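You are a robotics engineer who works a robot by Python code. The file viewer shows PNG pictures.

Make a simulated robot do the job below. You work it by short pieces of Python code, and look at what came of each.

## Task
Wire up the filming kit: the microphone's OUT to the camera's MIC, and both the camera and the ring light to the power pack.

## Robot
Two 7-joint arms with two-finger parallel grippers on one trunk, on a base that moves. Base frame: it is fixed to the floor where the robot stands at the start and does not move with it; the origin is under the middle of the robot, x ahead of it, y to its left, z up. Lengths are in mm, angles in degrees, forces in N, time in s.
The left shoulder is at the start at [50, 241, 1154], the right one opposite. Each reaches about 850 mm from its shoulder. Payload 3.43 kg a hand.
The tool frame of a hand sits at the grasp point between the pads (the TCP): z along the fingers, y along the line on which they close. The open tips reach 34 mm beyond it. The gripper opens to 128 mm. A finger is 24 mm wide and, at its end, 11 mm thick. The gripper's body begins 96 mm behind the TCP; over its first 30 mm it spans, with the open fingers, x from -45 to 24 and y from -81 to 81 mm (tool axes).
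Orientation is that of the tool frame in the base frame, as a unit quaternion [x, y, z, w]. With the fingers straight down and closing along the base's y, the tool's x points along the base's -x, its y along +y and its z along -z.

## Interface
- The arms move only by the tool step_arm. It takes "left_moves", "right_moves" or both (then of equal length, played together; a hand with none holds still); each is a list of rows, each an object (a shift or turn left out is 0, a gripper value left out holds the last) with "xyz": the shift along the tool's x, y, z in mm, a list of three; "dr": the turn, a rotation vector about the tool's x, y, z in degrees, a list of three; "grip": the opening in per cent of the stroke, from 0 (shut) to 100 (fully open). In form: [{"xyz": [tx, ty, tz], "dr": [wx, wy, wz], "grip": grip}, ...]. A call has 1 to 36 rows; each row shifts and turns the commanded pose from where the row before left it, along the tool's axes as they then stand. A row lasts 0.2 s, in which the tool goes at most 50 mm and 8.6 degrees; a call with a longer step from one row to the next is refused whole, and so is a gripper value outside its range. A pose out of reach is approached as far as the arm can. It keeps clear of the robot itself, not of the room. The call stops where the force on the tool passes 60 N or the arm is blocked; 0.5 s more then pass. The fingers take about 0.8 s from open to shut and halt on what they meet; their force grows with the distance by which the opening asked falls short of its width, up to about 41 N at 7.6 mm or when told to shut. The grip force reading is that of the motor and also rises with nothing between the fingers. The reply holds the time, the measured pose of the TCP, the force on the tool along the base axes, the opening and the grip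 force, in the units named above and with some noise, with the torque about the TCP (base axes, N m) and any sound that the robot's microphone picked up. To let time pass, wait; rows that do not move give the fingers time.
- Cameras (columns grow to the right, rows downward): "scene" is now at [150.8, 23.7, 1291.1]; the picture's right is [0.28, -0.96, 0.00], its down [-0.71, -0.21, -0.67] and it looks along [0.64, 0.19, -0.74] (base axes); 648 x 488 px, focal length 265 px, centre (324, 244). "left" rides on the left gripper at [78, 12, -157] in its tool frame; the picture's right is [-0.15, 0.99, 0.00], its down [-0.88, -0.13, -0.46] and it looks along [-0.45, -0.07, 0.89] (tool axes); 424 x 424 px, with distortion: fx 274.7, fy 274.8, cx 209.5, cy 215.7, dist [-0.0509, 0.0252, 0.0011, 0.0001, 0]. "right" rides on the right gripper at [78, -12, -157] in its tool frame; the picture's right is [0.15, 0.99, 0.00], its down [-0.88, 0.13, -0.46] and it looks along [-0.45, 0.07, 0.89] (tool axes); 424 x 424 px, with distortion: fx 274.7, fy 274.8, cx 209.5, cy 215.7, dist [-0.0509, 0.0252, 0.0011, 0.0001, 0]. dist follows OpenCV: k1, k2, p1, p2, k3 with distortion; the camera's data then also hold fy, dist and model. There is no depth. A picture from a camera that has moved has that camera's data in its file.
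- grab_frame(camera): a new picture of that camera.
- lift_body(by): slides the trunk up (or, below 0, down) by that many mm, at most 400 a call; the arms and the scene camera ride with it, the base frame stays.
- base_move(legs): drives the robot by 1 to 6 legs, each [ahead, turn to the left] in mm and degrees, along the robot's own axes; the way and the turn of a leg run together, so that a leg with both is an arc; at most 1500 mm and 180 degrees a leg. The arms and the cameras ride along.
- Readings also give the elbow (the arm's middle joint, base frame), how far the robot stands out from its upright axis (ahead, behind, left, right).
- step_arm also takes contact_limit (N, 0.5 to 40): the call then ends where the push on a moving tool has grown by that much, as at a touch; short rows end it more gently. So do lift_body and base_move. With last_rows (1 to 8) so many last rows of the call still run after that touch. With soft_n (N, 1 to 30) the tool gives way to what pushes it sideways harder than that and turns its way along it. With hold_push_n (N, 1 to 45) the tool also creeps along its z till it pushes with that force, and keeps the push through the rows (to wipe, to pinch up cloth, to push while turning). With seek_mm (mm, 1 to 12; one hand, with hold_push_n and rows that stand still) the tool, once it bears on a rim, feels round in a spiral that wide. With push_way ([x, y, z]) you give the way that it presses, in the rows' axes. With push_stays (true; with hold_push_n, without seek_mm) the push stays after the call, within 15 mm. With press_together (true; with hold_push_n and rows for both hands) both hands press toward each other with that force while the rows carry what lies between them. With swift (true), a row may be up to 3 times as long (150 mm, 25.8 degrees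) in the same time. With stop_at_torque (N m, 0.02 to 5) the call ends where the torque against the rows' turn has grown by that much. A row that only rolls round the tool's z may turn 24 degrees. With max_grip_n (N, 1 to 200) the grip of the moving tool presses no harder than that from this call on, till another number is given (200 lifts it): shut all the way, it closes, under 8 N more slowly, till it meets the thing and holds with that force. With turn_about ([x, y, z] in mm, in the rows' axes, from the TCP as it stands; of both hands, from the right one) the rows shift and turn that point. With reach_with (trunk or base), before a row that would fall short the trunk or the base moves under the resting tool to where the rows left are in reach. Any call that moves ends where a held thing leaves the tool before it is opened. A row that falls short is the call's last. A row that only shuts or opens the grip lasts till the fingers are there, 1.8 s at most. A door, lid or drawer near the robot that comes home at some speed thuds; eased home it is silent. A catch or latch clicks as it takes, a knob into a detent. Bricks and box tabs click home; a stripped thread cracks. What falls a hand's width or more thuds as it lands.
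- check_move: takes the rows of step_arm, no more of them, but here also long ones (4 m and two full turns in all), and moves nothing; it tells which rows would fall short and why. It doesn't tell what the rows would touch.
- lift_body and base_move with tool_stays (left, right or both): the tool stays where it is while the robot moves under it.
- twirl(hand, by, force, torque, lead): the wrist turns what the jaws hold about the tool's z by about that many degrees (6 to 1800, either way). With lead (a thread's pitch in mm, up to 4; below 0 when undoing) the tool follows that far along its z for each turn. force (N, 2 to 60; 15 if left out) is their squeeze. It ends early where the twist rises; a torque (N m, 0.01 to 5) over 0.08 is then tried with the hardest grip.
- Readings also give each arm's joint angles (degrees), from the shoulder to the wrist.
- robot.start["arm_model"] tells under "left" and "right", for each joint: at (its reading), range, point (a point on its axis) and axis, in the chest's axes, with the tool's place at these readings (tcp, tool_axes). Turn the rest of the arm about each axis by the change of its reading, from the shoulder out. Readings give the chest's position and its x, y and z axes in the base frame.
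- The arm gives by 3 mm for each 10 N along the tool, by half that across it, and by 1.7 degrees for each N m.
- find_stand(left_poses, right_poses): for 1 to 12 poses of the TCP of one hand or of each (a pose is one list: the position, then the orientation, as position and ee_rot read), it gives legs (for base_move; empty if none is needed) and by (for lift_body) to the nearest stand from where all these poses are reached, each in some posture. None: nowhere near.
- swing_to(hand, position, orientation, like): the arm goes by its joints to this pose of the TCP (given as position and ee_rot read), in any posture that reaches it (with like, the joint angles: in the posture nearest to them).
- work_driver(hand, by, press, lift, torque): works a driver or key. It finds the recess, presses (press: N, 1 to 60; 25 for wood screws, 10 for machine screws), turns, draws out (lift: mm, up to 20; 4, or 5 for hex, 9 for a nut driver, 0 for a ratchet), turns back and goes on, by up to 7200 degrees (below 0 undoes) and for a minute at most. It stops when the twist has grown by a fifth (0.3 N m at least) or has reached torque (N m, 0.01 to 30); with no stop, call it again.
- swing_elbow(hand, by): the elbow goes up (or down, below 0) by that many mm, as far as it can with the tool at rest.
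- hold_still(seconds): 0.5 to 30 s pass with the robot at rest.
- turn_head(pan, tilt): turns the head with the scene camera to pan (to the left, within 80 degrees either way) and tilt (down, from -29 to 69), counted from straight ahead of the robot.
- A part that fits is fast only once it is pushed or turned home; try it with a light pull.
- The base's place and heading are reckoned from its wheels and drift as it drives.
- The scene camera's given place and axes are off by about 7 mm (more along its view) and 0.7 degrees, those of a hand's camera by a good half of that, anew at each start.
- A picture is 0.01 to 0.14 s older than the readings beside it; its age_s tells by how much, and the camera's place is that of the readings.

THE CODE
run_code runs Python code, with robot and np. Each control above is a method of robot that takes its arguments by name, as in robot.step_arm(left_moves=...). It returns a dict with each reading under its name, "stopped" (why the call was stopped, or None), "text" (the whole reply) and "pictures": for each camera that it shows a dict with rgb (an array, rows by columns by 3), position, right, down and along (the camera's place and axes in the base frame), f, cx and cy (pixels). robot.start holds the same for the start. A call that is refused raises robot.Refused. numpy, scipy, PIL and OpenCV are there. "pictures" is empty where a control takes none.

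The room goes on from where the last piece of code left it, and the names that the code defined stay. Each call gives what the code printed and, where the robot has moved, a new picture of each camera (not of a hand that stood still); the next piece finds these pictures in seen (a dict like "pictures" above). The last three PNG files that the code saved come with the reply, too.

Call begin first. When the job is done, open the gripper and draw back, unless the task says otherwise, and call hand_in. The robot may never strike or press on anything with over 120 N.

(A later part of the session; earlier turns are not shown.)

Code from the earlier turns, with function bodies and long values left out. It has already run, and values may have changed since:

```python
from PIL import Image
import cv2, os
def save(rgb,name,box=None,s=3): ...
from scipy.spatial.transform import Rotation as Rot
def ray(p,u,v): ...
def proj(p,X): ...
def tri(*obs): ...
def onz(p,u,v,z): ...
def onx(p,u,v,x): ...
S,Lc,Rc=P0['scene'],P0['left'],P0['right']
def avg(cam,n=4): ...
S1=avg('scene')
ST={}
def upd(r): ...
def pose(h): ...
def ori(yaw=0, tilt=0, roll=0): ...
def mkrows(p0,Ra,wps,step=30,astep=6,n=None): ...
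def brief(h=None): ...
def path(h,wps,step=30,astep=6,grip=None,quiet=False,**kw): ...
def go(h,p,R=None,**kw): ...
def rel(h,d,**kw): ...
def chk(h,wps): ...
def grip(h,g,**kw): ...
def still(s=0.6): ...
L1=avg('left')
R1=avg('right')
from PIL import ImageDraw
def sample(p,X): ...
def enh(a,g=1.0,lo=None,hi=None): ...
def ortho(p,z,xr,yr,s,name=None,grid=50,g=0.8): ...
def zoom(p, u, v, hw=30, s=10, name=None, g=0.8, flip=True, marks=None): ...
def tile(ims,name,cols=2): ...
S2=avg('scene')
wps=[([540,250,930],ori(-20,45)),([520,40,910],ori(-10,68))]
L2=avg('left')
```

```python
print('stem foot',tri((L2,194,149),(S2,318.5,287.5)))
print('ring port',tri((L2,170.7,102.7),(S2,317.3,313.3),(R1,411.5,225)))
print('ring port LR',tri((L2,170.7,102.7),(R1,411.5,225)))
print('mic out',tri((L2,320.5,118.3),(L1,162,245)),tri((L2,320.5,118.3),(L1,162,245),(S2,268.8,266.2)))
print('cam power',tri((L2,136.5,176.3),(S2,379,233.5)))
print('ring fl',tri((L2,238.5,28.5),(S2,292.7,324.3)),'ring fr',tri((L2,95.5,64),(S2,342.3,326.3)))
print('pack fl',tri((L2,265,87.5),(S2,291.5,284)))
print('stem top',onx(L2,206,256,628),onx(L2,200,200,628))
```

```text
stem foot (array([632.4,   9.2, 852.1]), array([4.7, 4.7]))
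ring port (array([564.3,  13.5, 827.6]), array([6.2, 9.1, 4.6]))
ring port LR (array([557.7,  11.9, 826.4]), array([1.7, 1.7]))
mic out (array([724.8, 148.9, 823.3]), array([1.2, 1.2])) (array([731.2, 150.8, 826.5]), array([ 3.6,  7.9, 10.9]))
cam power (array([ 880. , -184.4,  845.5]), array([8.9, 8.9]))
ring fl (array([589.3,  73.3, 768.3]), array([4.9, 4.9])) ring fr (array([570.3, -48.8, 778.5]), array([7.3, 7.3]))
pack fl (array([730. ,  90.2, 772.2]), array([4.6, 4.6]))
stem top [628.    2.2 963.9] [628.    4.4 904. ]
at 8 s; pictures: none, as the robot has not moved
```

```python
go('left',[585,13,912],ori(-10,68),contact_limit=6)
L3=avg('left')
go('left',[620,7,910],ori(-10,68),contact_limit=6)
L4=avg('left')
tile([zoom(L3,212,150,150,2.5),zoom(L4,212,150,150,2.5,marks=proj(L4,[pose('left')[0]]))],'a.png')
```

```text
left p [583.7  13.9 912.3] z [0.914, -0.167, -0.37] y [0.179, 0.984, -0.001] F [0.0, -0.7, 0.1] T [0.04, 0.02, 0.0] w 128.0 0.0 J [72.2, 23.2, -99.0, 105.9, -0.7, -72.8, 94.7] el [328.8, 342.7, 1060.0]
  >> ["left joints allow a turn about the tool's z of: [310.0, -140.0]"]
left p [620.7   6.3 911.3] z [0.911, -0.163, -0.379] y [0.175, 0.985, -0.003] F [-0.8, -0.3, 0.1] T [0.01, 0.02, 0.02] w 128.0 0.0 J [73.9, 20.0, -98.3, 97.2, 2.3, -67.4, 93.8] el [334.1, 328.1, 1063.1]
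  >> ["left joints allow a turn about the tool's z of: [310.0, -150.0]"]
at 14 s; pictures: scene, left, a.png
```

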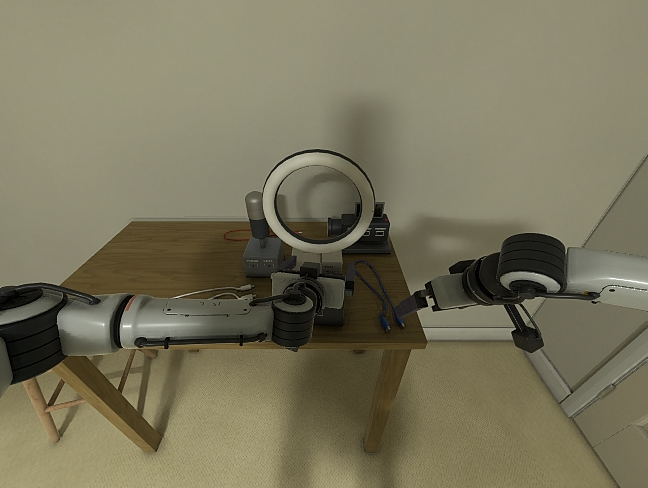

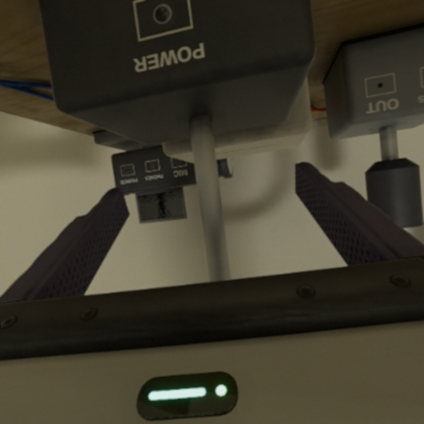

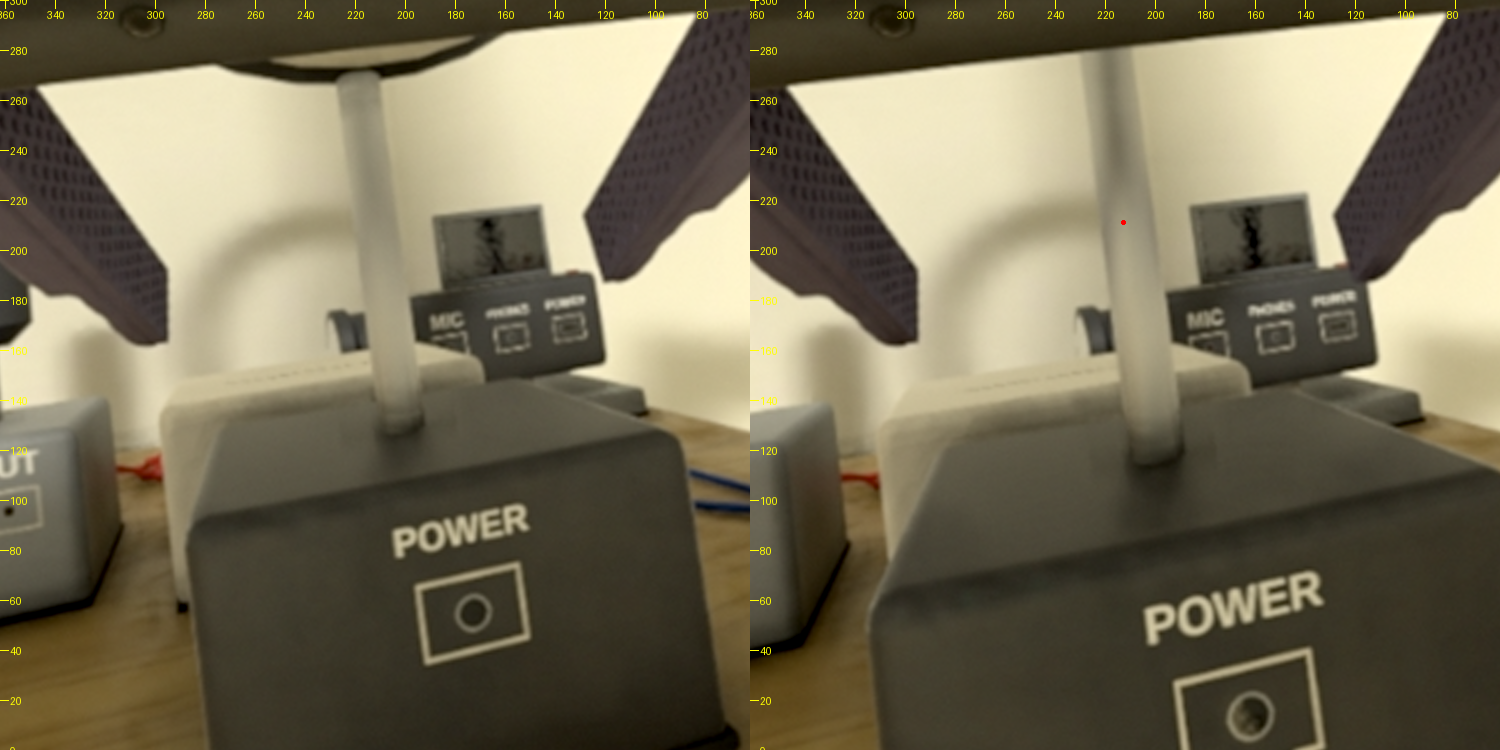

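```python
RING0=tri((L2,170.7,102.7),(L3,173,55.3),(L4,162.2,13.8));print(RING0)
print('mic out',tri((L2,320.5,118.3),(L1,162,245),(L3,358.6,96),(L4,380,85.5)))
r=upd(robot.step_arm(left_moves=[{'grip':30}]))
grip('left',0)
GRASP0=pose('left')
rel('left',[-3,0,15],step=4)
still(0.6);brief('left')
```

```text
(array([560.8,  10.1, 823.7]), array([0.2, 0.3, 0.2]))
mic out (array([725.6, 148.4, 823.8]), array([0.4, 2.1, 0.8, 1. ]))
left p [619.2   7.3 910.3] z [0.914, -0.156, -0.375] y [0.168, 0.986, 0.0] F [-0.9, 3.2, 0.1] T [-0.01, -0.03, 0.02] w 14.0 41.2 J [73.7, 20.2, -98.4, 97.3, 2.0, -67.5, 93.8] el [335.8, 329.7, 1065.5]
  >> ["left joints allow a turn about the tool's z of: [310.0, -150.0]"]
left p [617.3   7.1 925.5] z [0.911, -0.16, -0.38] y [0.172, 0.985, -0.002] F [0.1, -0.1, -17.9] T [0.0, -0.05, 0.0] w 14.0 41.1 J [74.9, 20.8, -97.1, 99.7, 4.0, -68.9, 92.2] el [338.1, 331.4, 1071.9]
  >> ["left joints allow a turn about the tool's z of: [310.0, -150.0]"]
left p [617.5   7.3 925.4] z [0.911, -0.163, -0.379] y [0.175, 0.985, -0.003] F [-0.6, -0.3, -17.7] T [0.0, -0.06, 0.0] w 14.0 41.1 J [74.9, 20.8, -97.1, 99.6, 3.9, -68.9, 92.2] el [338.1, 331.4, 1071.9]
at 18 s; pictures: scene, left
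```

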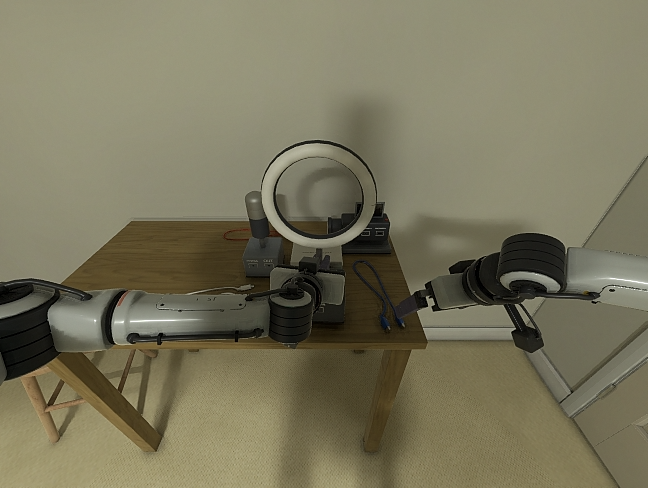

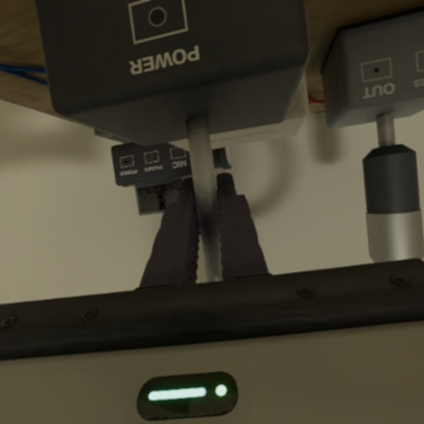

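```python
wps=[([605,7,950],ori(-10,68)),([605,250,950],ori(0,68)),([640,480,950],ori(18,68)),([700,600,950],ori(30,68))]
chk('left',wps+[([700,600,905],ori(30,68))])
path('left',wps,step=18,astep=3)
r=upd(robot.turn_head(pan=25,tilt=38))
```

```text
every row is in reach
left p [697.3 599.9 952.2] z [0.805, 0.461, -0.373] y [-0.497, 0.868, 0.0] F [-0.2, -0.4, -17.5] T [0.05, -0.12, 0.0] w 14.0 41.2 J [78.8, 60.4, -94.9, 66.4, 16.7, -34.6, 85.9] el [216.4, 500.6, 1120.9]
  >> ["left joints allow a turn about the tool's z of: [290.0, -310.0]"]
at 28 s; pictures: scene, left
```

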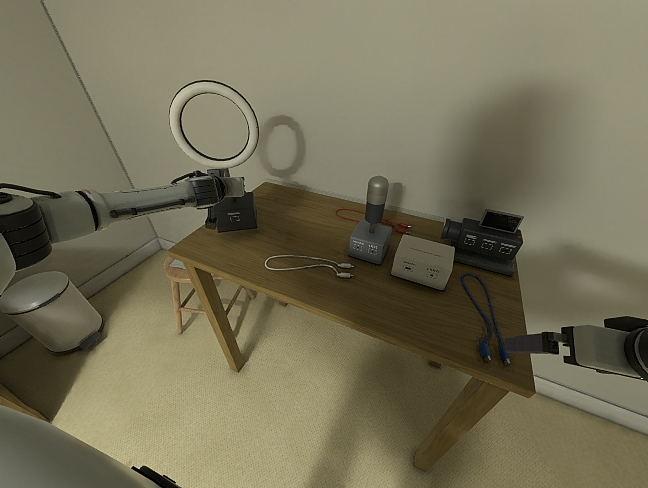

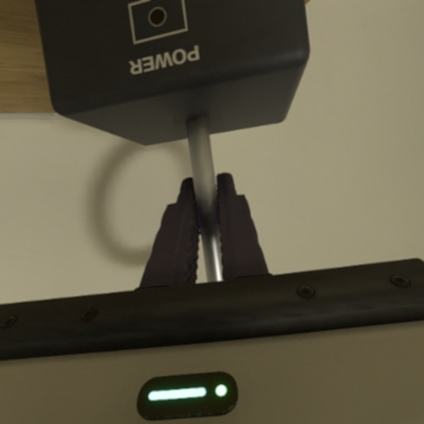

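```python
go('left',[760,610,935],ori(30,68),step=15)
go('left',[760,610,900],ori(30,68),step=2,contact_limit=10)
still(0.6);brief('left')
```

```text
left p [761.5 608.3 934. ] z [0.805, 0.458, -0.378] y [-0.495, 0.869, -0.002] F [0.2, -0.1, -18.2] T [-0.01, -0.07, 0.02] w 14.0 41.7 J [77.4, 42.1, -95.4, 33.6, 28.0, -20.8, 75.2] el [288.8, 433.4, 1103.3]
  >> ["left joints allow a turn about the tool's z of: [280.0, -300.0]"]
left p [761.2 609.  911.1] z [0.801, 0.467, -0.375] y [-0.503, 0.864, 0.001] F [1.9, 1.1, -12.4] T [0.1, 0.04, -0.04] w 14.0 41.1 J [74.2, 39.3, -93.5, 28.2, 24.1, -18.0, 78.3] el [295.4, 422.1, 1086.8]
STOPPED: stopped in row 17 (left hand): the force on the tool changed by as much as was asked; the commanded pose now lies on the row's line, as far along as the tool got
  >> ["left joints allow a turn about the tool's z of: [290.0, -310.0]", "stopped in row 17 (left hand): the force on the tool changed by as much as was asked; the commanded pose now lies on the row's line, as far along as the tool got"]
left p [761.2 609.1 911.1] z [0.803, 0.465, -0.373] y [-0.501, 0.865, -0.001] F [2.8, -0.7, -13.9] T [0.1, 0.04, -0.05] w 14.0 41.4 J [74.2, 39.3, -93.5, 28.3, 24.1, -18.0, 78.3] el [295.4, 422.1, 1086.8]
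at 35 s; pictures: scene, left
```

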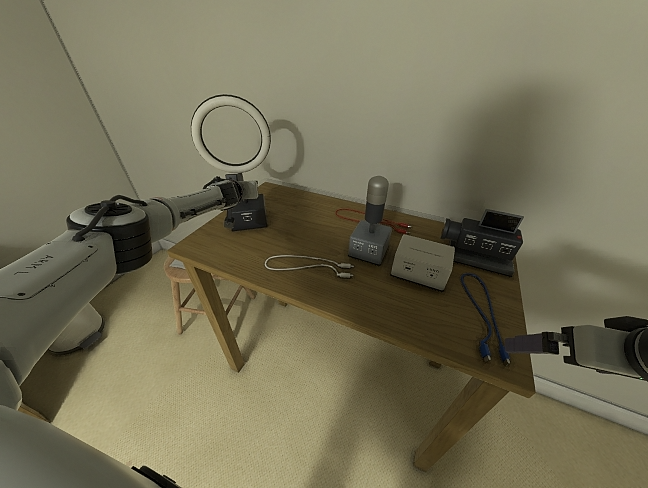

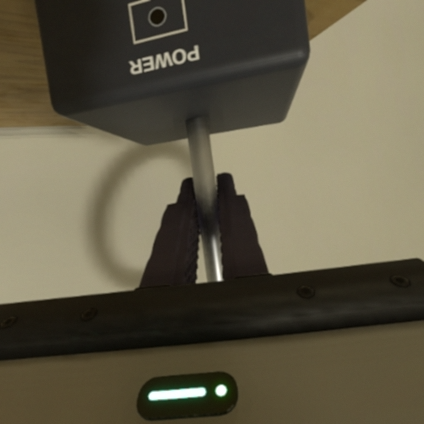

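```python
def brief(h=None):
    for a in ([h] if h else ['left','right']):
        p,R=pose(a)
        print(a,'p',p,'z',np.round(R.apply([0,0,1]),3).tolist(),'y',np.round(R.apply([0,1,0]),3).tolist(),'F',ST[a+'_contact_force'],'T',ST[a+'_torque'],'w',ST[a+'_grip_width'],ST[a+'_grip_force'],'J',ST[a+'_joint angles'],'el',ST[a+'_elbow'])
    extra=[l for l in ST['text'].split('\n') if not l.startswith(('time_s','left_','right_','trunk travel','robot x','stands out','chest ','head pan')) and 'joints allow' not in l]
    if extra: print('  >>',extra)
rel('left',[0,0,-2],step=1);still(0.6);brief('left')
grip('left',60)
RINGPARK=pose('left')
p,R=pose('left')
go('left',p+R.apply([0,0,-130]),step=20)
```

```text
left p [761.5 609.3 910.9] z [0.802, 0.464, -0.375] y [-0.501, 0.866, 0.0] F [1.9, 0.3, -9.6] T [-0.05, 0.18, 0.0] w 14.0 41.2 J [74.2, 38.7, -93.6, 27.1, 25.4, -17.6, 77.2] el [290.2, 418.5, 1089.1]
left p [761.5 609.3 910.9] z [0.802, 0.464, -0.375] y [-0.501, 0.866, 0.0] F [2.1, 0.7, -8.4] T [-0.01, 0.16, 0.0] w 14.0 41.0 J [74.2, 38.7, -93.6, 27.2, 25.3, -17.6, 77.3] el [290.2, 418.5, 1089.1]
left p [759.3 611.7 908.4] z [0.802, 0.466, -0.373] y [-0.504, 0.864, -0.003] F [0.4, -0.6, -0.3] T [0.0, -0.02, 0.0] w 76.5 0.2 J [73.6, 38.3, -93.1, 26.1, 24.6, -16.9, 77.8] el [294.8, 417.2, 1085.0]
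left p [656.3 547.6 952.8] z [0.802, 0.467, -0.372] y [-0.504, 0.864, -0.003] F [0.0, 0.1, 0.0] T [-0.04, -0.02, 0.01] w 76.5 0.1 J [72.2, 66.3, -87.6, 85.3, 10.5, -47.8, 90.0] el [187.4, 515.6, 1117.5]
at 41 s; pictures: scene, left
```

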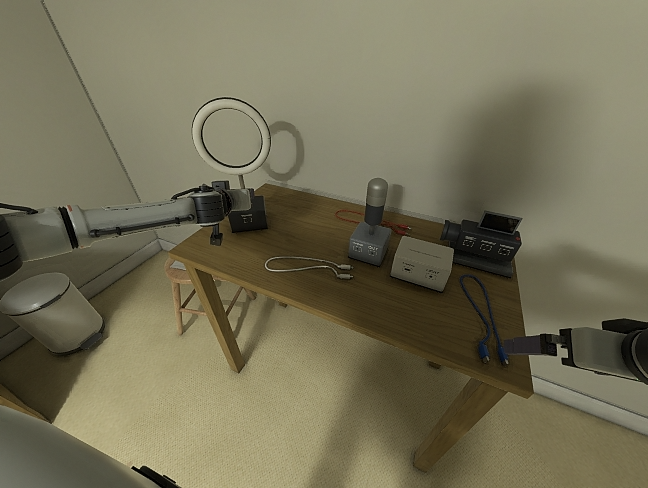

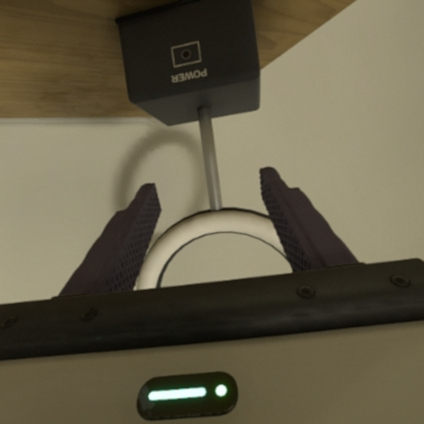

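```python
path('left',[([560,430,1000],ori(10,50)),([520,300,1000],ori(0,25))])
r=upd(robot.turn_head(pan=0,tilt=68))
S3=avg('scene',2)
print(ST['stands out'],ST['chest position'])
ortho(S3,0,(0,900),(-500,700),1,'a.png',grid=100)
print(robot.find_stand(right_poses=[[860,-100,875]+list(ori(0,25).as_quat())],left_poses=[[950,345,810]+list(ori(0,40).as_quat())])['text'])
```

```text
left p [ 522.5  301.  1000.4] z [0.427, 0.005, -0.904] y [0.003, 1.0, 0.007] F [1.4, 0.0, 0.9] T [-0.01, 0.05, -0.02] w 76.5 0.1 J [92.9, 62.9, -82.5, 110.7, 75.8, -82.3, 48.0] el [210.9, 506.6, 1165.4]
[559.0, 280.0, 573.0, 557.0] [0.6, -0.5, 1154.7]
legs: [[0.0, 14.0], [309.2, 0.0], [0.0, -14.0]]
by: 0.0
at 45 s; pictures: scene, left, a.png
```

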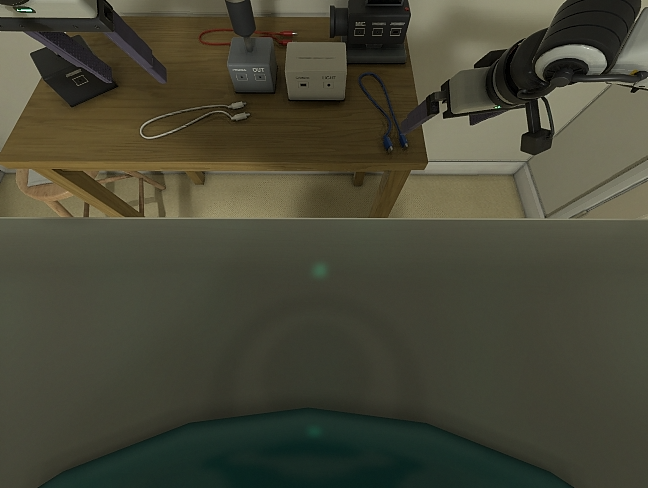

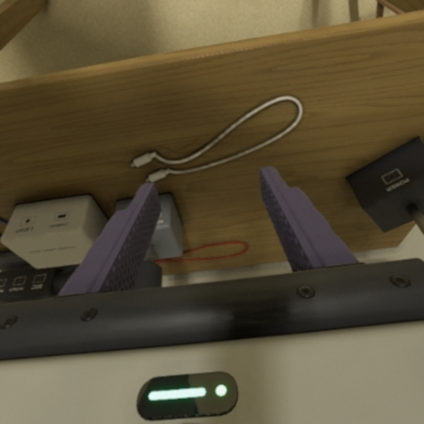

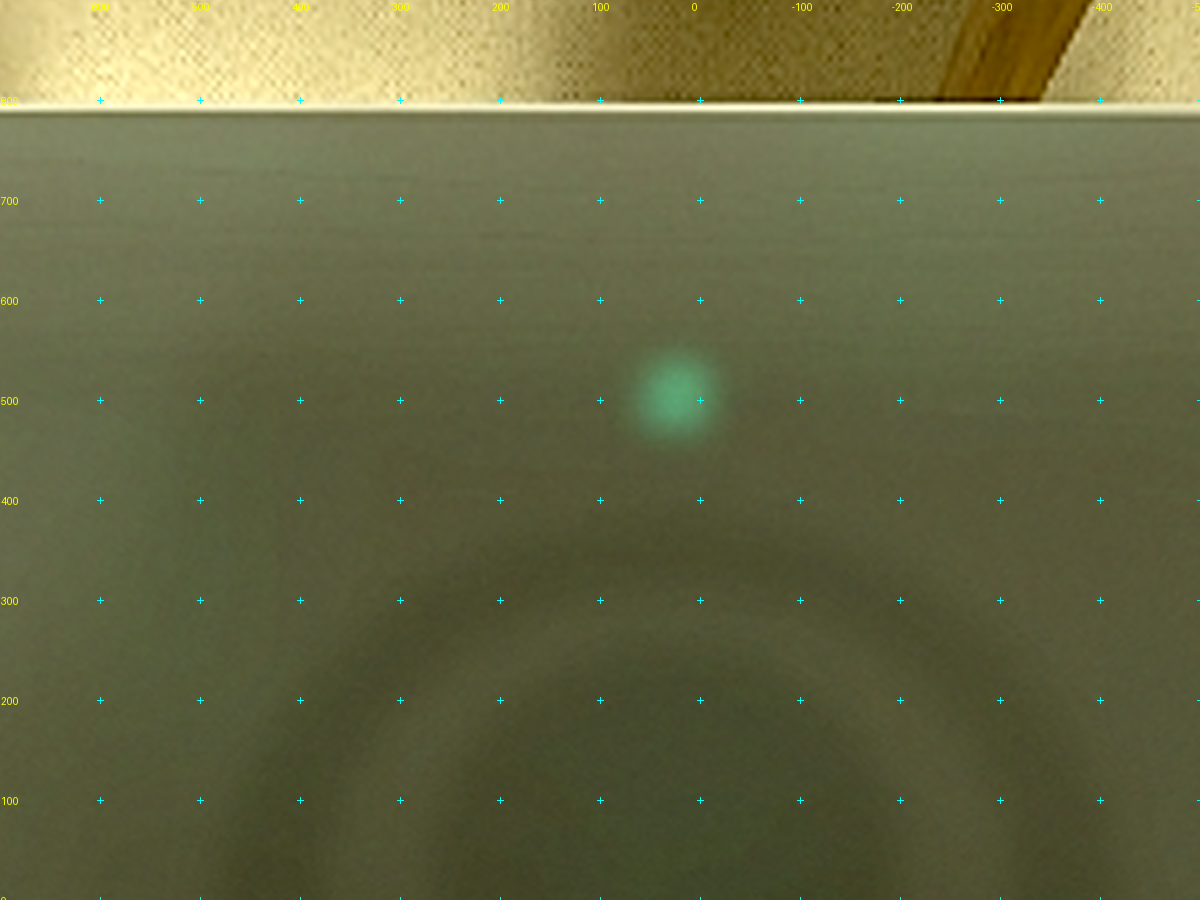

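```python
r=upd(robot.turn_head(pan=0,tilt=42))
wps=[([470,260,1000],ori(0,0)),([430,260,1000],ori(0,-15))]
chk('left',wps)
print('leg',onz(S,395,383,0),onz(S,220,328,0),onz(S2,372,452,0),onz(S2,155,452,0))
print('wheel',onz(S,285,443,250),onz(S,285,443,100),onz(Lc,50,22,100),onz(Lc,135,5,100), onz(Lc,50,22,250))
path('left',wps[:1])
L5=avg('left',2)
zoom(L5,212,150,200,2.5,'a.png')
```

```text
every row is in reach
leg [ 554.1 -187.     0. ] [561.9 695.9   0. ] [ 562.  -195.3    0. ] [562.  687.4   0. ]
wheel [204.  167.4 250. ] [211.7 188.1 100. ] [ 107.4 -262.4  100. ] [105.7  61.9 100. ] [ 140.9 -193.4  250. ]
left p [467.6 259.9 999.1] z [-0.004, -0.0, -1.0] y [-0.004, 1.0, 0.0] F [0.2, -0.5, -0.8] T [-0.01, 0.01, -0.02] w 76.5 0.1 J [94.8, 50.7, -81.8, 98.8, 95.1, -101.3, 49.1] el [259.5, 467.3, 1176.5]
at 48 s; pictures: scene, left, a.png
```

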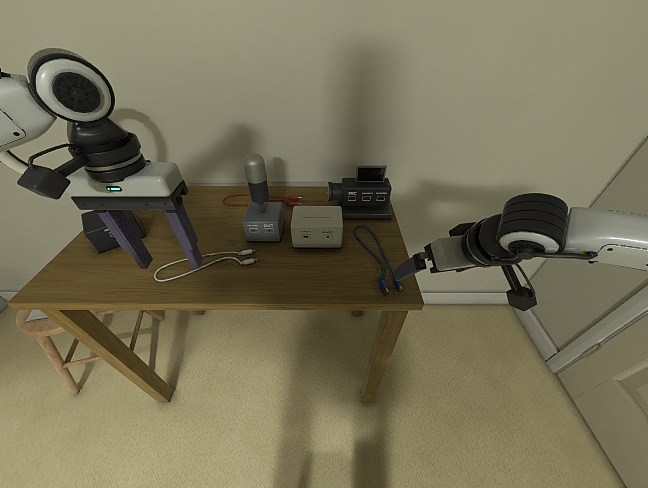

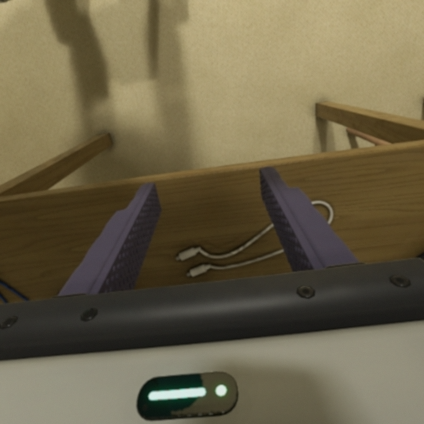

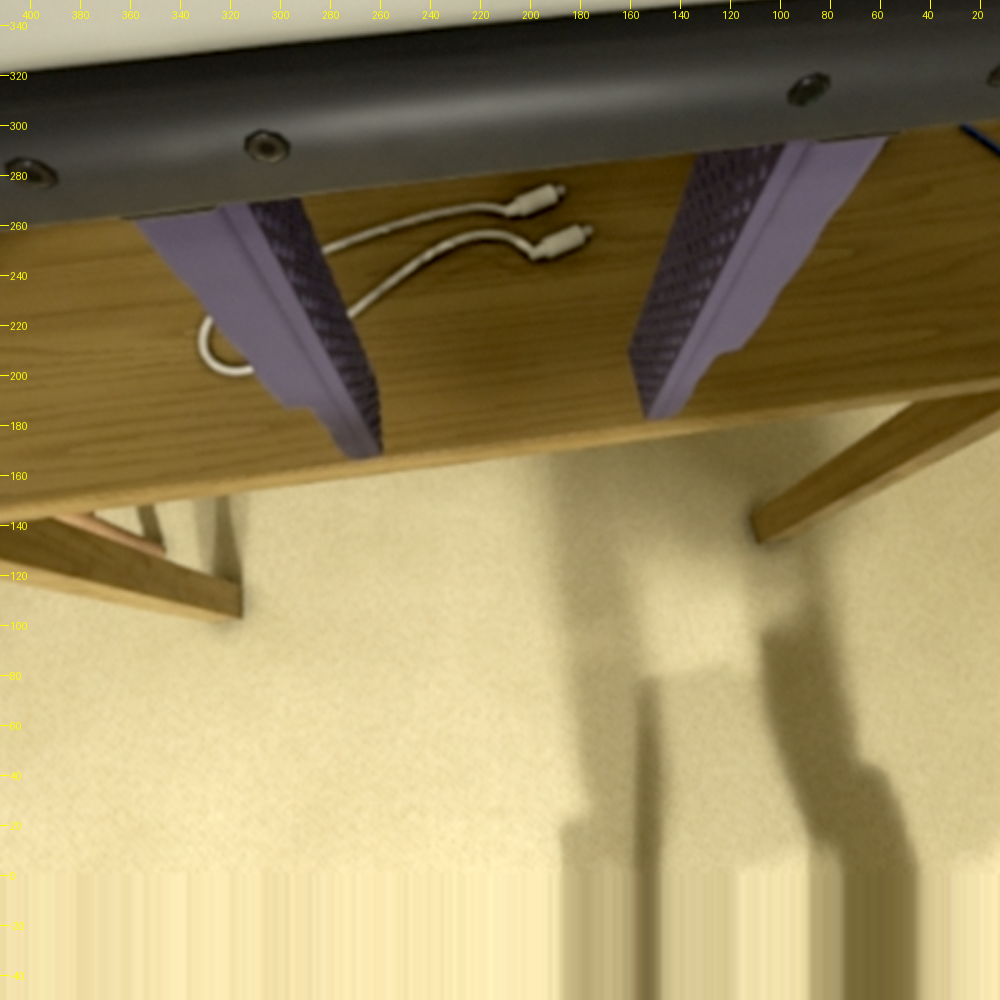

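```python
go('left',[430,320,1020],ori(0,15))
go('right',[430,-260,1000],ori(5,20))
r=upd(robot.base_move(legs=[[240,0]],contact_limit=10))
print(r['text'])
```

```text
left p [ 430.7  320.3 1021.9] z [0.262, -0.001, -0.965] y [0.004, 1.0, 0.001] F [0.3, -0.3, 0.4] T [-0.02, -0.02, 0.01] w 76.5 0.1 J [95.3, 71.3, -77.2, 119.5, 89.0, -94.5, 47.6] el [167.9, 529.4, 1170.7]
right p [ 427.6 -259.6  998.1] z [0.344, 0.033, -0.939] y [-0.092, 0.996, 0.002] F [0.5, -0.1, -0.8] T [0.01, 0.03, -0.01] w 127.7 0.0 J [105.3, 67.1, -93.4, 127.6, -95.4, 83.2, -124.1] el [186.1, -518.9, 1190.9]
time_s: 55.4
left_position: [668.4, 316.8, 1022.3]
left_ee_rot: [0.003, 0.992, 0.0, 0.13]
left_contact_force: [-0.1, -1.0, 0.1]
left_torque: [0.02, 0.03, -0.01]
left_grip_width: 76.5
left_grip_force: 0.1
left_joint angles: [95.4, 71.1, -77.2, 119.3, 89.1, -94.7, 47.7]
left_elbow: [405.0, 526.0, 1170.0]
right_position: [664.1, -261.5, 998.1]
right_ee_rot: [-0.043, 0.984, 0.009, 0.175]
right_contact_force: [-0.1, 0.0, -0.1]
right_torque: [-0.01, -0.04, -0.03]
right_grip_width: 127.7
right_grip_force: 0.0
right_joint angles: [105.3, 67.0, -93.5, 127.5, -95.3, 83.3, -124.1]
right_elbow: [418.5, -519.7, 1188.5]
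trunk travel left (down, up): [-326.0, 75.0]
robot x, y, heading: [239.7, -1.3, -0.3]
stands out: [458.0, 280.0, 593.0, 580.0]
chest position: [236.5, -0.9, 1154.7]
chest axes: [[1.0, -0.0036, -0.0002], [0.0036, 1.0, 0.0], [0.0002, 0.0, 1.0]]
head pan, tilt: [0.0, 42.0]
at 55 s; pictures: scene, right, left
```

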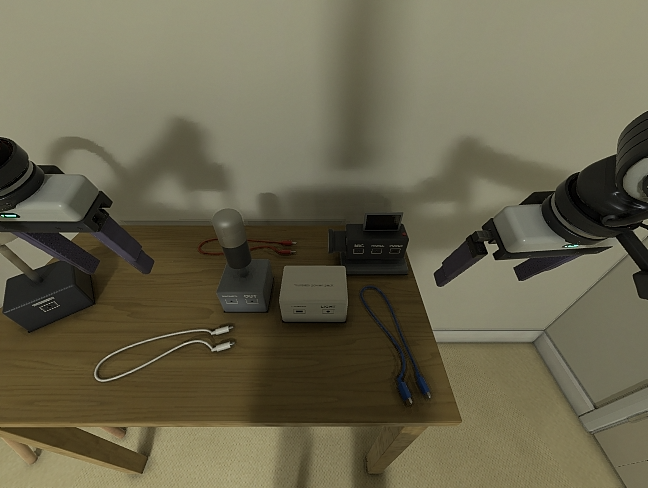

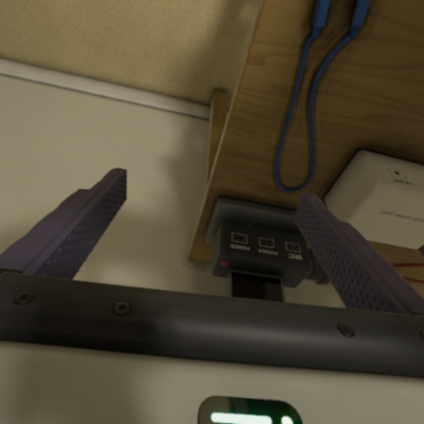

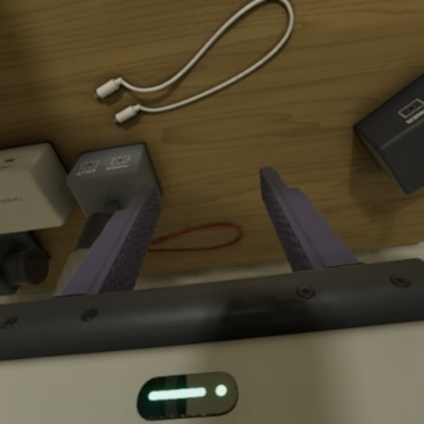

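```python
def shot(cam,n=3):
    rs=[upd(robot.grab_frame(camera=cam)) for i in range(n)]
    ps=[q['pictures'][cam] for q in rs]
    p=dict(ps[-1]);p['rgb']=np.mean([q['rgb'].astype(float) for q in ps],0)
    for k in ['position','right','down','along']: p[k]=np.mean([q[k] for q in ps],0)
    p['cam']=cam
    for h in['left','right']:
        p[h+'_p']=np.mean([q[h+'_position'] for q in rs],0)
        p[h+'_R']=Rot.from_quat([q[h+'_ee_rot'] for q in rs]).mean()
    return p
CL=[]
for i,(p,R) in enumerate([([670,170,870],ori(0,28)),([690,150,840],ori(0,45)),([690,150,850],ori(-30,40)),([660,70,850],ori(12,35)),([660,40,845],ori(-15,50)),([640,90,860],ori(0,35,25))]):
    rr=go('left',p,R,quiet=True,grip=100 if i==0 else None);still(0.5);CL.append(shot('left'));brief('left')
tile([zoom(p,212,150,150,2) for p in CL],'a.png',3)
```

```text
Traceback (most recent call last):
  File "code17", line 14, in <module>
    rr=go('left',p,R,quiet=True,grip=100 if i==0 else None);still(0.5);CL.append(shot('left'));brief('left')
                                                                                 ~~~~^^^^^^^^
  File "code17", line 9, in shot
    p[h+'_p']=np.mean([q[h+'_position'] for q in rs],0)
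                       ~^^^^^^^^^^^^^^^
KeyError: 'left_position'
at 58 s; pictures: scene, left
```

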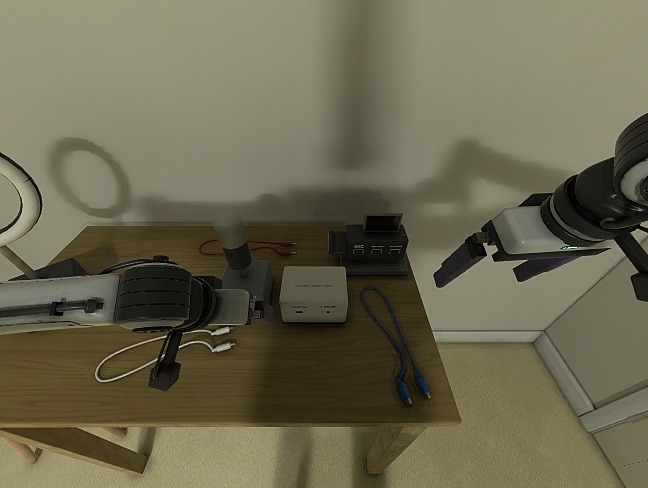

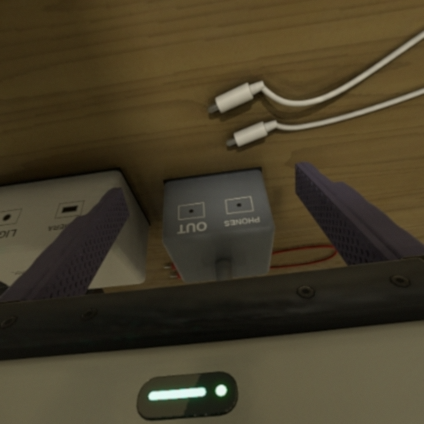

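```python
def shot(cam,n=3,wait=True):
    if wait: still(0.5)
    ps=[robot.grab_frame(camera=cam)['pictures'][cam] for i in range(n)]
    p=dict(ps[-1]);p['rgb']=np.mean([q['rgb'].astype(float) for q in ps],0)
    for k in ['position','right','down','along']: p[k]=np.mean([q[k] for q in ps],0)
    p['cam']=cam
    for h in['left','right']: p[h+'_p'],p[h+'_R']=pose(h)
    return p
CL=[]
for i,(p,R) in enumerate([([670,170,870],ori(0,28)),([680,150,840],ori(0,45)),([680,150,850],ori(-30,40)),([660,70,850],ori(12,35)),([650,40,845],ori(-15,50)),([640,90,870],ori(0,35,20))]):
    rr=go('left',p,R,quiet=True);CL.append(shot('left'));brief('left')
tile([zoom(p,212,150,150,2) for p in CL],'a.png',3)
for p in CL:
    Ri=p['left_R'].inv();print(Ri.apply(p['position']-p['left_p']),np.round(Ri.apply([p['right'],p['down'],p['along']]),4).tolist())
```

```text
left p [670.8 169.7 870.4] z [0.468, 0.002, -0.884] y [-0.002, 1.0, 0.001] F [0.1, 0.2, -0.1] T [0.04, -0.03, 0.02] w 127.9 0.1 J [75.5, 49.6, -91.7, 130.3, 46.8, -82.9, 84.3] el [498.5, 464.2, 1101.8]
left p [678.5 155.8 844. ] z [0.717, -0.008, -0.697] y [0.0, 1.0, -0.011] F [-6.8, 17.1, 9.8] T [-0.41, -0.16, -0.11] w 126.1 0.1 J [66.6, 46.9, -100.8, 132.8, 12.9, -83.6, 96.7] el [496.3, 454.8, 1063.2]
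left p [679.1 147.9 846.2] z [0.555, -0.3, -0.776] y [0.48, 0.877, 0.004] F [-7.3, 5.1, 1.9] T [0.18, 0.06, 0.82] w 128.1 0.3 J [76.8, 58.1, -105.0, 130.2, 31.0, -52.6, 64.2] el [459.5, 493.9, 1112.6]
left p [660.   68.1 849.5] z [0.562, 0.099, -0.821] y [-0.18, 0.984, -0.004] F [-0.7, -0.7, 0.4] T [0.0, 0.01, -0.01] w 128.0 0.1 J [68.6, 23.2, -93.7, 121.9, 33.6, -101.2, 106.6] el [561.3, 342.1, 1051.4]
left p [650.1  38.9 845.9] z [0.742, -0.196, -0.641] y [0.257, 0.966, 0.002] F [0.1, 0.1, 0.6] T [0.06, -0.02, 0.0] w 128.0 0.1 J [70.3, 28.4, -110.1, 130.0, 7.2, -85.9, 99.4] el [549.6, 368.9, 1061.4]
left p [641.4  89.7 869.9] z [0.573, -0.004, -0.82] y [0.281, 0.94, 0.192] F [0.1, -0.4, -0.8] T [0.03, 0.0, 0.04] w 128.0 0.1 J [80.0, 31.3, -101.8, 132.7, 38.2, -92.4, 84.9] el [557.5, 378.9, 1102.3]
[  77.4   10.1 -157.6] [[-0.146, 0.9893, 0.002], [-0.8805, -0.1291, -0.4562], [-0.4511, -0.0685, 0.8899]]
[  78.3   12.6 -156.8] [[-0.1453, 0.9895, 0.0007], [-0.88, -0.1289, -0.4573], [-0.4524, -0.067, 0.8893]]
[  76.9    9.6 -157.1] [[-0.1464, 0.9893, -0.0024], [-0.8807, -0.1314, -0.4552], [-0.4505, -0.0646, 0.8904]]
[  77.     9.  -158.8] [[-0.1461, 0.9892, 0.002], [-0.8807, -0.1292, -0.4557], [-0.4506, -0.0684, 0.8902]]
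[  75.2   11.5 -157.9] [[-0.1474, 0.9891, -0.0001], [-0.8804, -0.1312, -0.4556], [-0.4507, -0.0671, 0.8902]]
[  76.8   10.5 -158.2] [[-0.1489, 0.9889, -0.0026], [-0.8814, -0.1338, -0.4532], [-0.4485, -0.0652, 0.8914]]
at 69 s; pictures: scene, left, a.png
```

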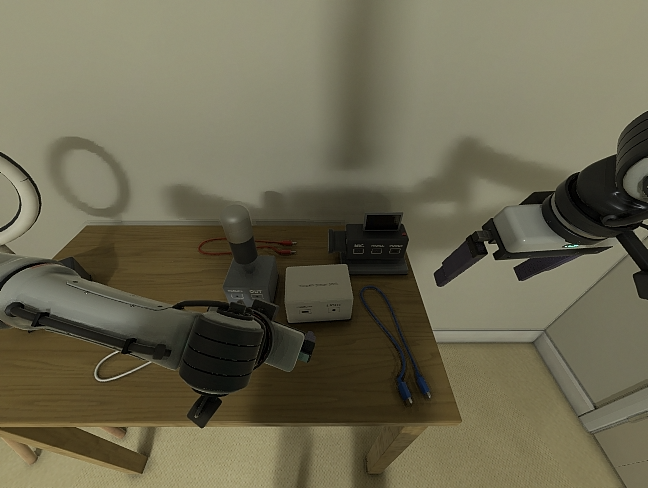

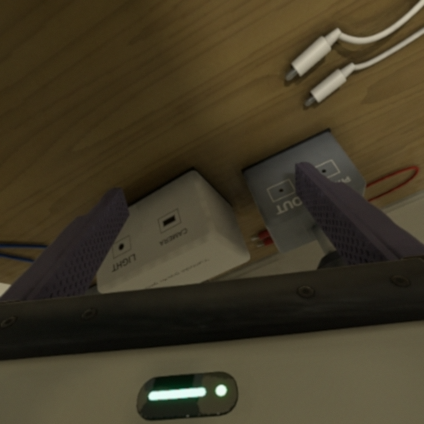

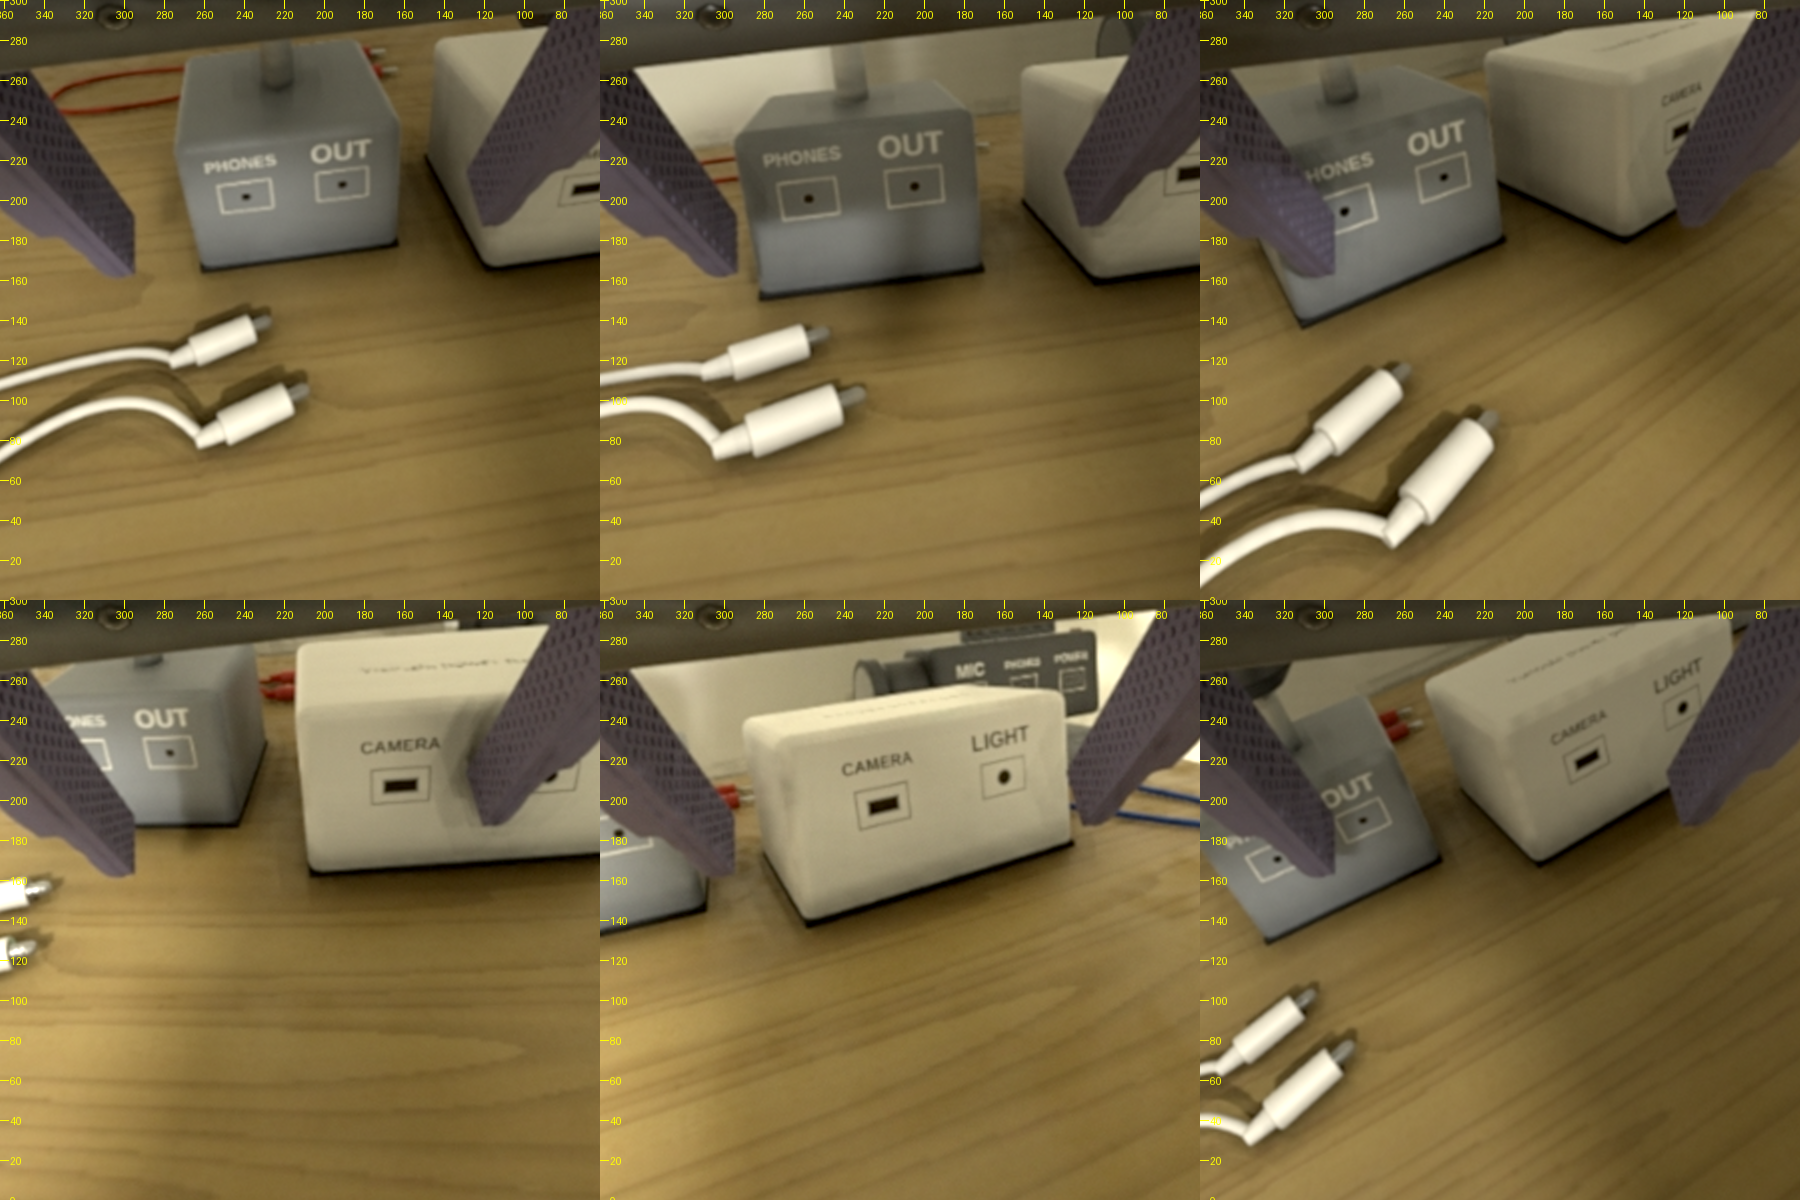

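```python
TZ=780.
OBS={'table':((510,-235,700),(1070,740,TZ)),'wall':((1065,-1000,0),(1200,1000,2000)),
 'micbase':((722,112,700),(838,232,855)),'michead':((748,140,850),(812,205,1032)),
 'pack':((700,-65,700),(830,88,858)),'camplate':((832,-220,700),(945,-55,802)),'cambody':((855,-210,700),(930,-5,892)),'camscreen':((870,-185,880),(930,-95,945)),
 'ringbase':((672,522,700),(850,700,856)),'ring':((670,505,850),(850,715,1195))}
def handpts(w):
    P=[]
    for s in(1,-1):
        for z in np.linspace(-96,34,14):
            t=11 if z>10 else 20
            for x in(-12,0,12):
                for y in(w/2,w/2+t): P.append((x,s*y,z))
    for z in(-96,-126,-160):
        for x in np.linspace(-45,24,4):
            for y in np.linspace(-88,88,9): P.append((x,y,z))
    for z in(-180,-210,-240,-270,-290):
        for a in np.arange(0,6.28,0.52): P.append((55*np.cos(a),55*np.sin(a),z))
    for x in(55,85,115):
        for y in(-38,0,38):
            for z in(-140,-170,-200): P.append((x,y,z))
    return np.array(P,float)
def clear(p,R,w,skip=()):
    X=R.apply(handpts(w))+p;out={}
    for n,(a,b) in OBS.items():
        if n in skip: continue
        d=np.maximum(np.array(a)-X,X-np.array(b));s=np.where((d>0).any(1),np.linalg.norm(np.maximum(d,0),axis=1),d.max(1));out[n]=s.min()
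    return out
def pathclear(h,wps,w=None,skip=()):
    p,R=pose(h);w=ST[h+'_grip_width'] if w is None else w;best={}
    for row in mkrows(p,R,wps,10,3):
        p=p+R.apply(row['xyz']);R=R*Rot.from_rotvec(row['dr'],degrees=True)
        for n,v in clear(p,R,w,skip).items(): best[n]=min(best.get(n,1e9),v)
    return {n:round(float(v),1) for n,v in sorted(best.items(),key=lambda t:t[1])[:3]}
def safe(h,wps,m=8,skip=(),**kw):
    w=ST[h+'_grip_width']
    c=pathclear(h,wps,w,skip)
    if kw.get('grip') is not None:
        c2=pathclear(h,wps,kw['grip']*1.28,skip)
        if min(c2.values())<min(c.values()): c=c2
    if min(c.values())<m: raise Exception(f'too near {c}')
    p,R=pose(h);rows=mkrows(p,R,wps,45,8)
    t=robot.check_move(**{h+'_moves':rows[:36]})['text']
    if not t.startswith('every row is in reach'): raise Exception(t)
    return path(h,wps,**kw)
CL=CL[3:]
for i,(p,R) in enumerate([([665,170,880],ori(0,22)),([660,165,845],ori(0,50)),([655,175,865],ori(-32,40)),([650,110,865],ori(-15,35,-25)),([640,10,870],ori(-30,30))]):
    safe('left',[(p,R)],quiet=True);CL.append(shot('left'));brief('left')
tile([zoom(p,212,150,150,2) for p in CL[3:]],'a.png',3)
```

```text
left p [665.1 168.9 880.6] z [0.375, 0.0, -0.927] y [0.0, 1.0, 0.0] F [-0.3, 0.0, -0.6] T [0.0, 0.02, 0.04] w 128.0 0.0 J [80.8, 49.0, -92.3, 128.3, 57.7, -83.0, 81.9] el [501.4, 459.3, 1120.9]
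Traceback (most recent call last):
  File "code19", line 48, in <module>
    safe('left',[(p,R)],quiet=True);CL.append(shot('left'));brief('left')
    ~~~~^^^^^^^^^^^^^^^^^^^^^^^^^^^
  File "code19", line 41, in safe
    if min(c.values())<m: raise Exception(f'too near {c}')
                          ^^^^^^^^^^^^^^^^^^^^^^^^^^^^^^^^
Exception: too near {'pack': 6.6, 'micbase': 28.2, 'table': 34.0}
at 70 s; pictures: scene, left
```

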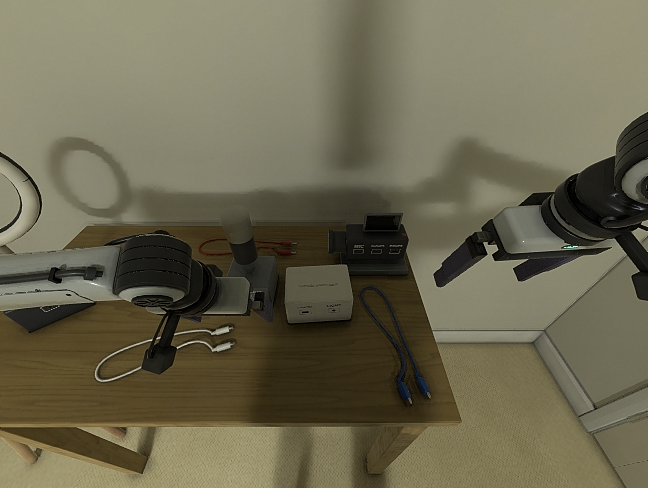

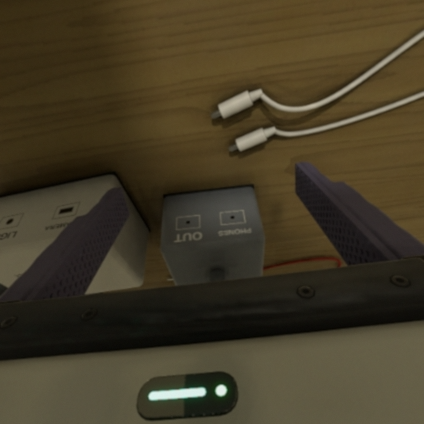

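```python
for i,(p,R) in enumerate([([650,180,845],ori(0,48)),([645,175,865],ori(-32,40)),([635,110,870],ori(-15,35,-25)),([630,10,875],ori(-30,30))]):
    safe('left',[(p,R)],quiet=True);CL.append(shot('left'));brief('left')
tile([zoom(p,212,150,150,2) for p in CL[3:]],'a.png',3)
```

```text
left p [650.1 180.  843.4] z [0.743, -0.003, -0.669] y [0.003, 1.0, -0.001] F [-0.4, 0.2, 0.0] T [0.0, 0.0, 0.0] w 128.0 0.1 J [68.2, 52.6, -107.3, 139.9, 6.3, -85.0, 100.0] el [477.8, 474.5, 1070.6]
left p [644.4 175.8 865.5] z [0.543, -0.339, -0.768] y [0.528, 0.849, -0.001] F [-0.6, 0.1, -0.1] T [0.0, 0.01, 0.0] w 128.0 0.1 J [84.1, 69.8, -111.3, 138.4, 33.3, -47.2, 58.3] el [408.7, 524.6, 1134.4]
left p [635.6 110.1 870. ] z [0.556, -0.143, -0.819] y [-0.101, 0.966, -0.237] F [0.3, -0.6, 0.7] T [-0.01, 0.02, 0.01] w 128.0 0.0 J [76.4, 44.6, -99.0, 138.4, 34.5, -81.0, 110.0] el [517.3, 441.1, 1095.1]
left p [629.9  10.3 874. ] z [0.431, -0.25, -0.867] y [0.502, 0.865, -0.0] F [0.4, 0.5, 0.4] T [0.03, 0.0, 0.01] w 128.0 0.1 J [85.8, 27.3, -102.0, 128.0, 48.8, -73.6, 78.5] el [570.1, 362.8, 1127.2]
at 79 s; pictures: scene, left, a.png
```

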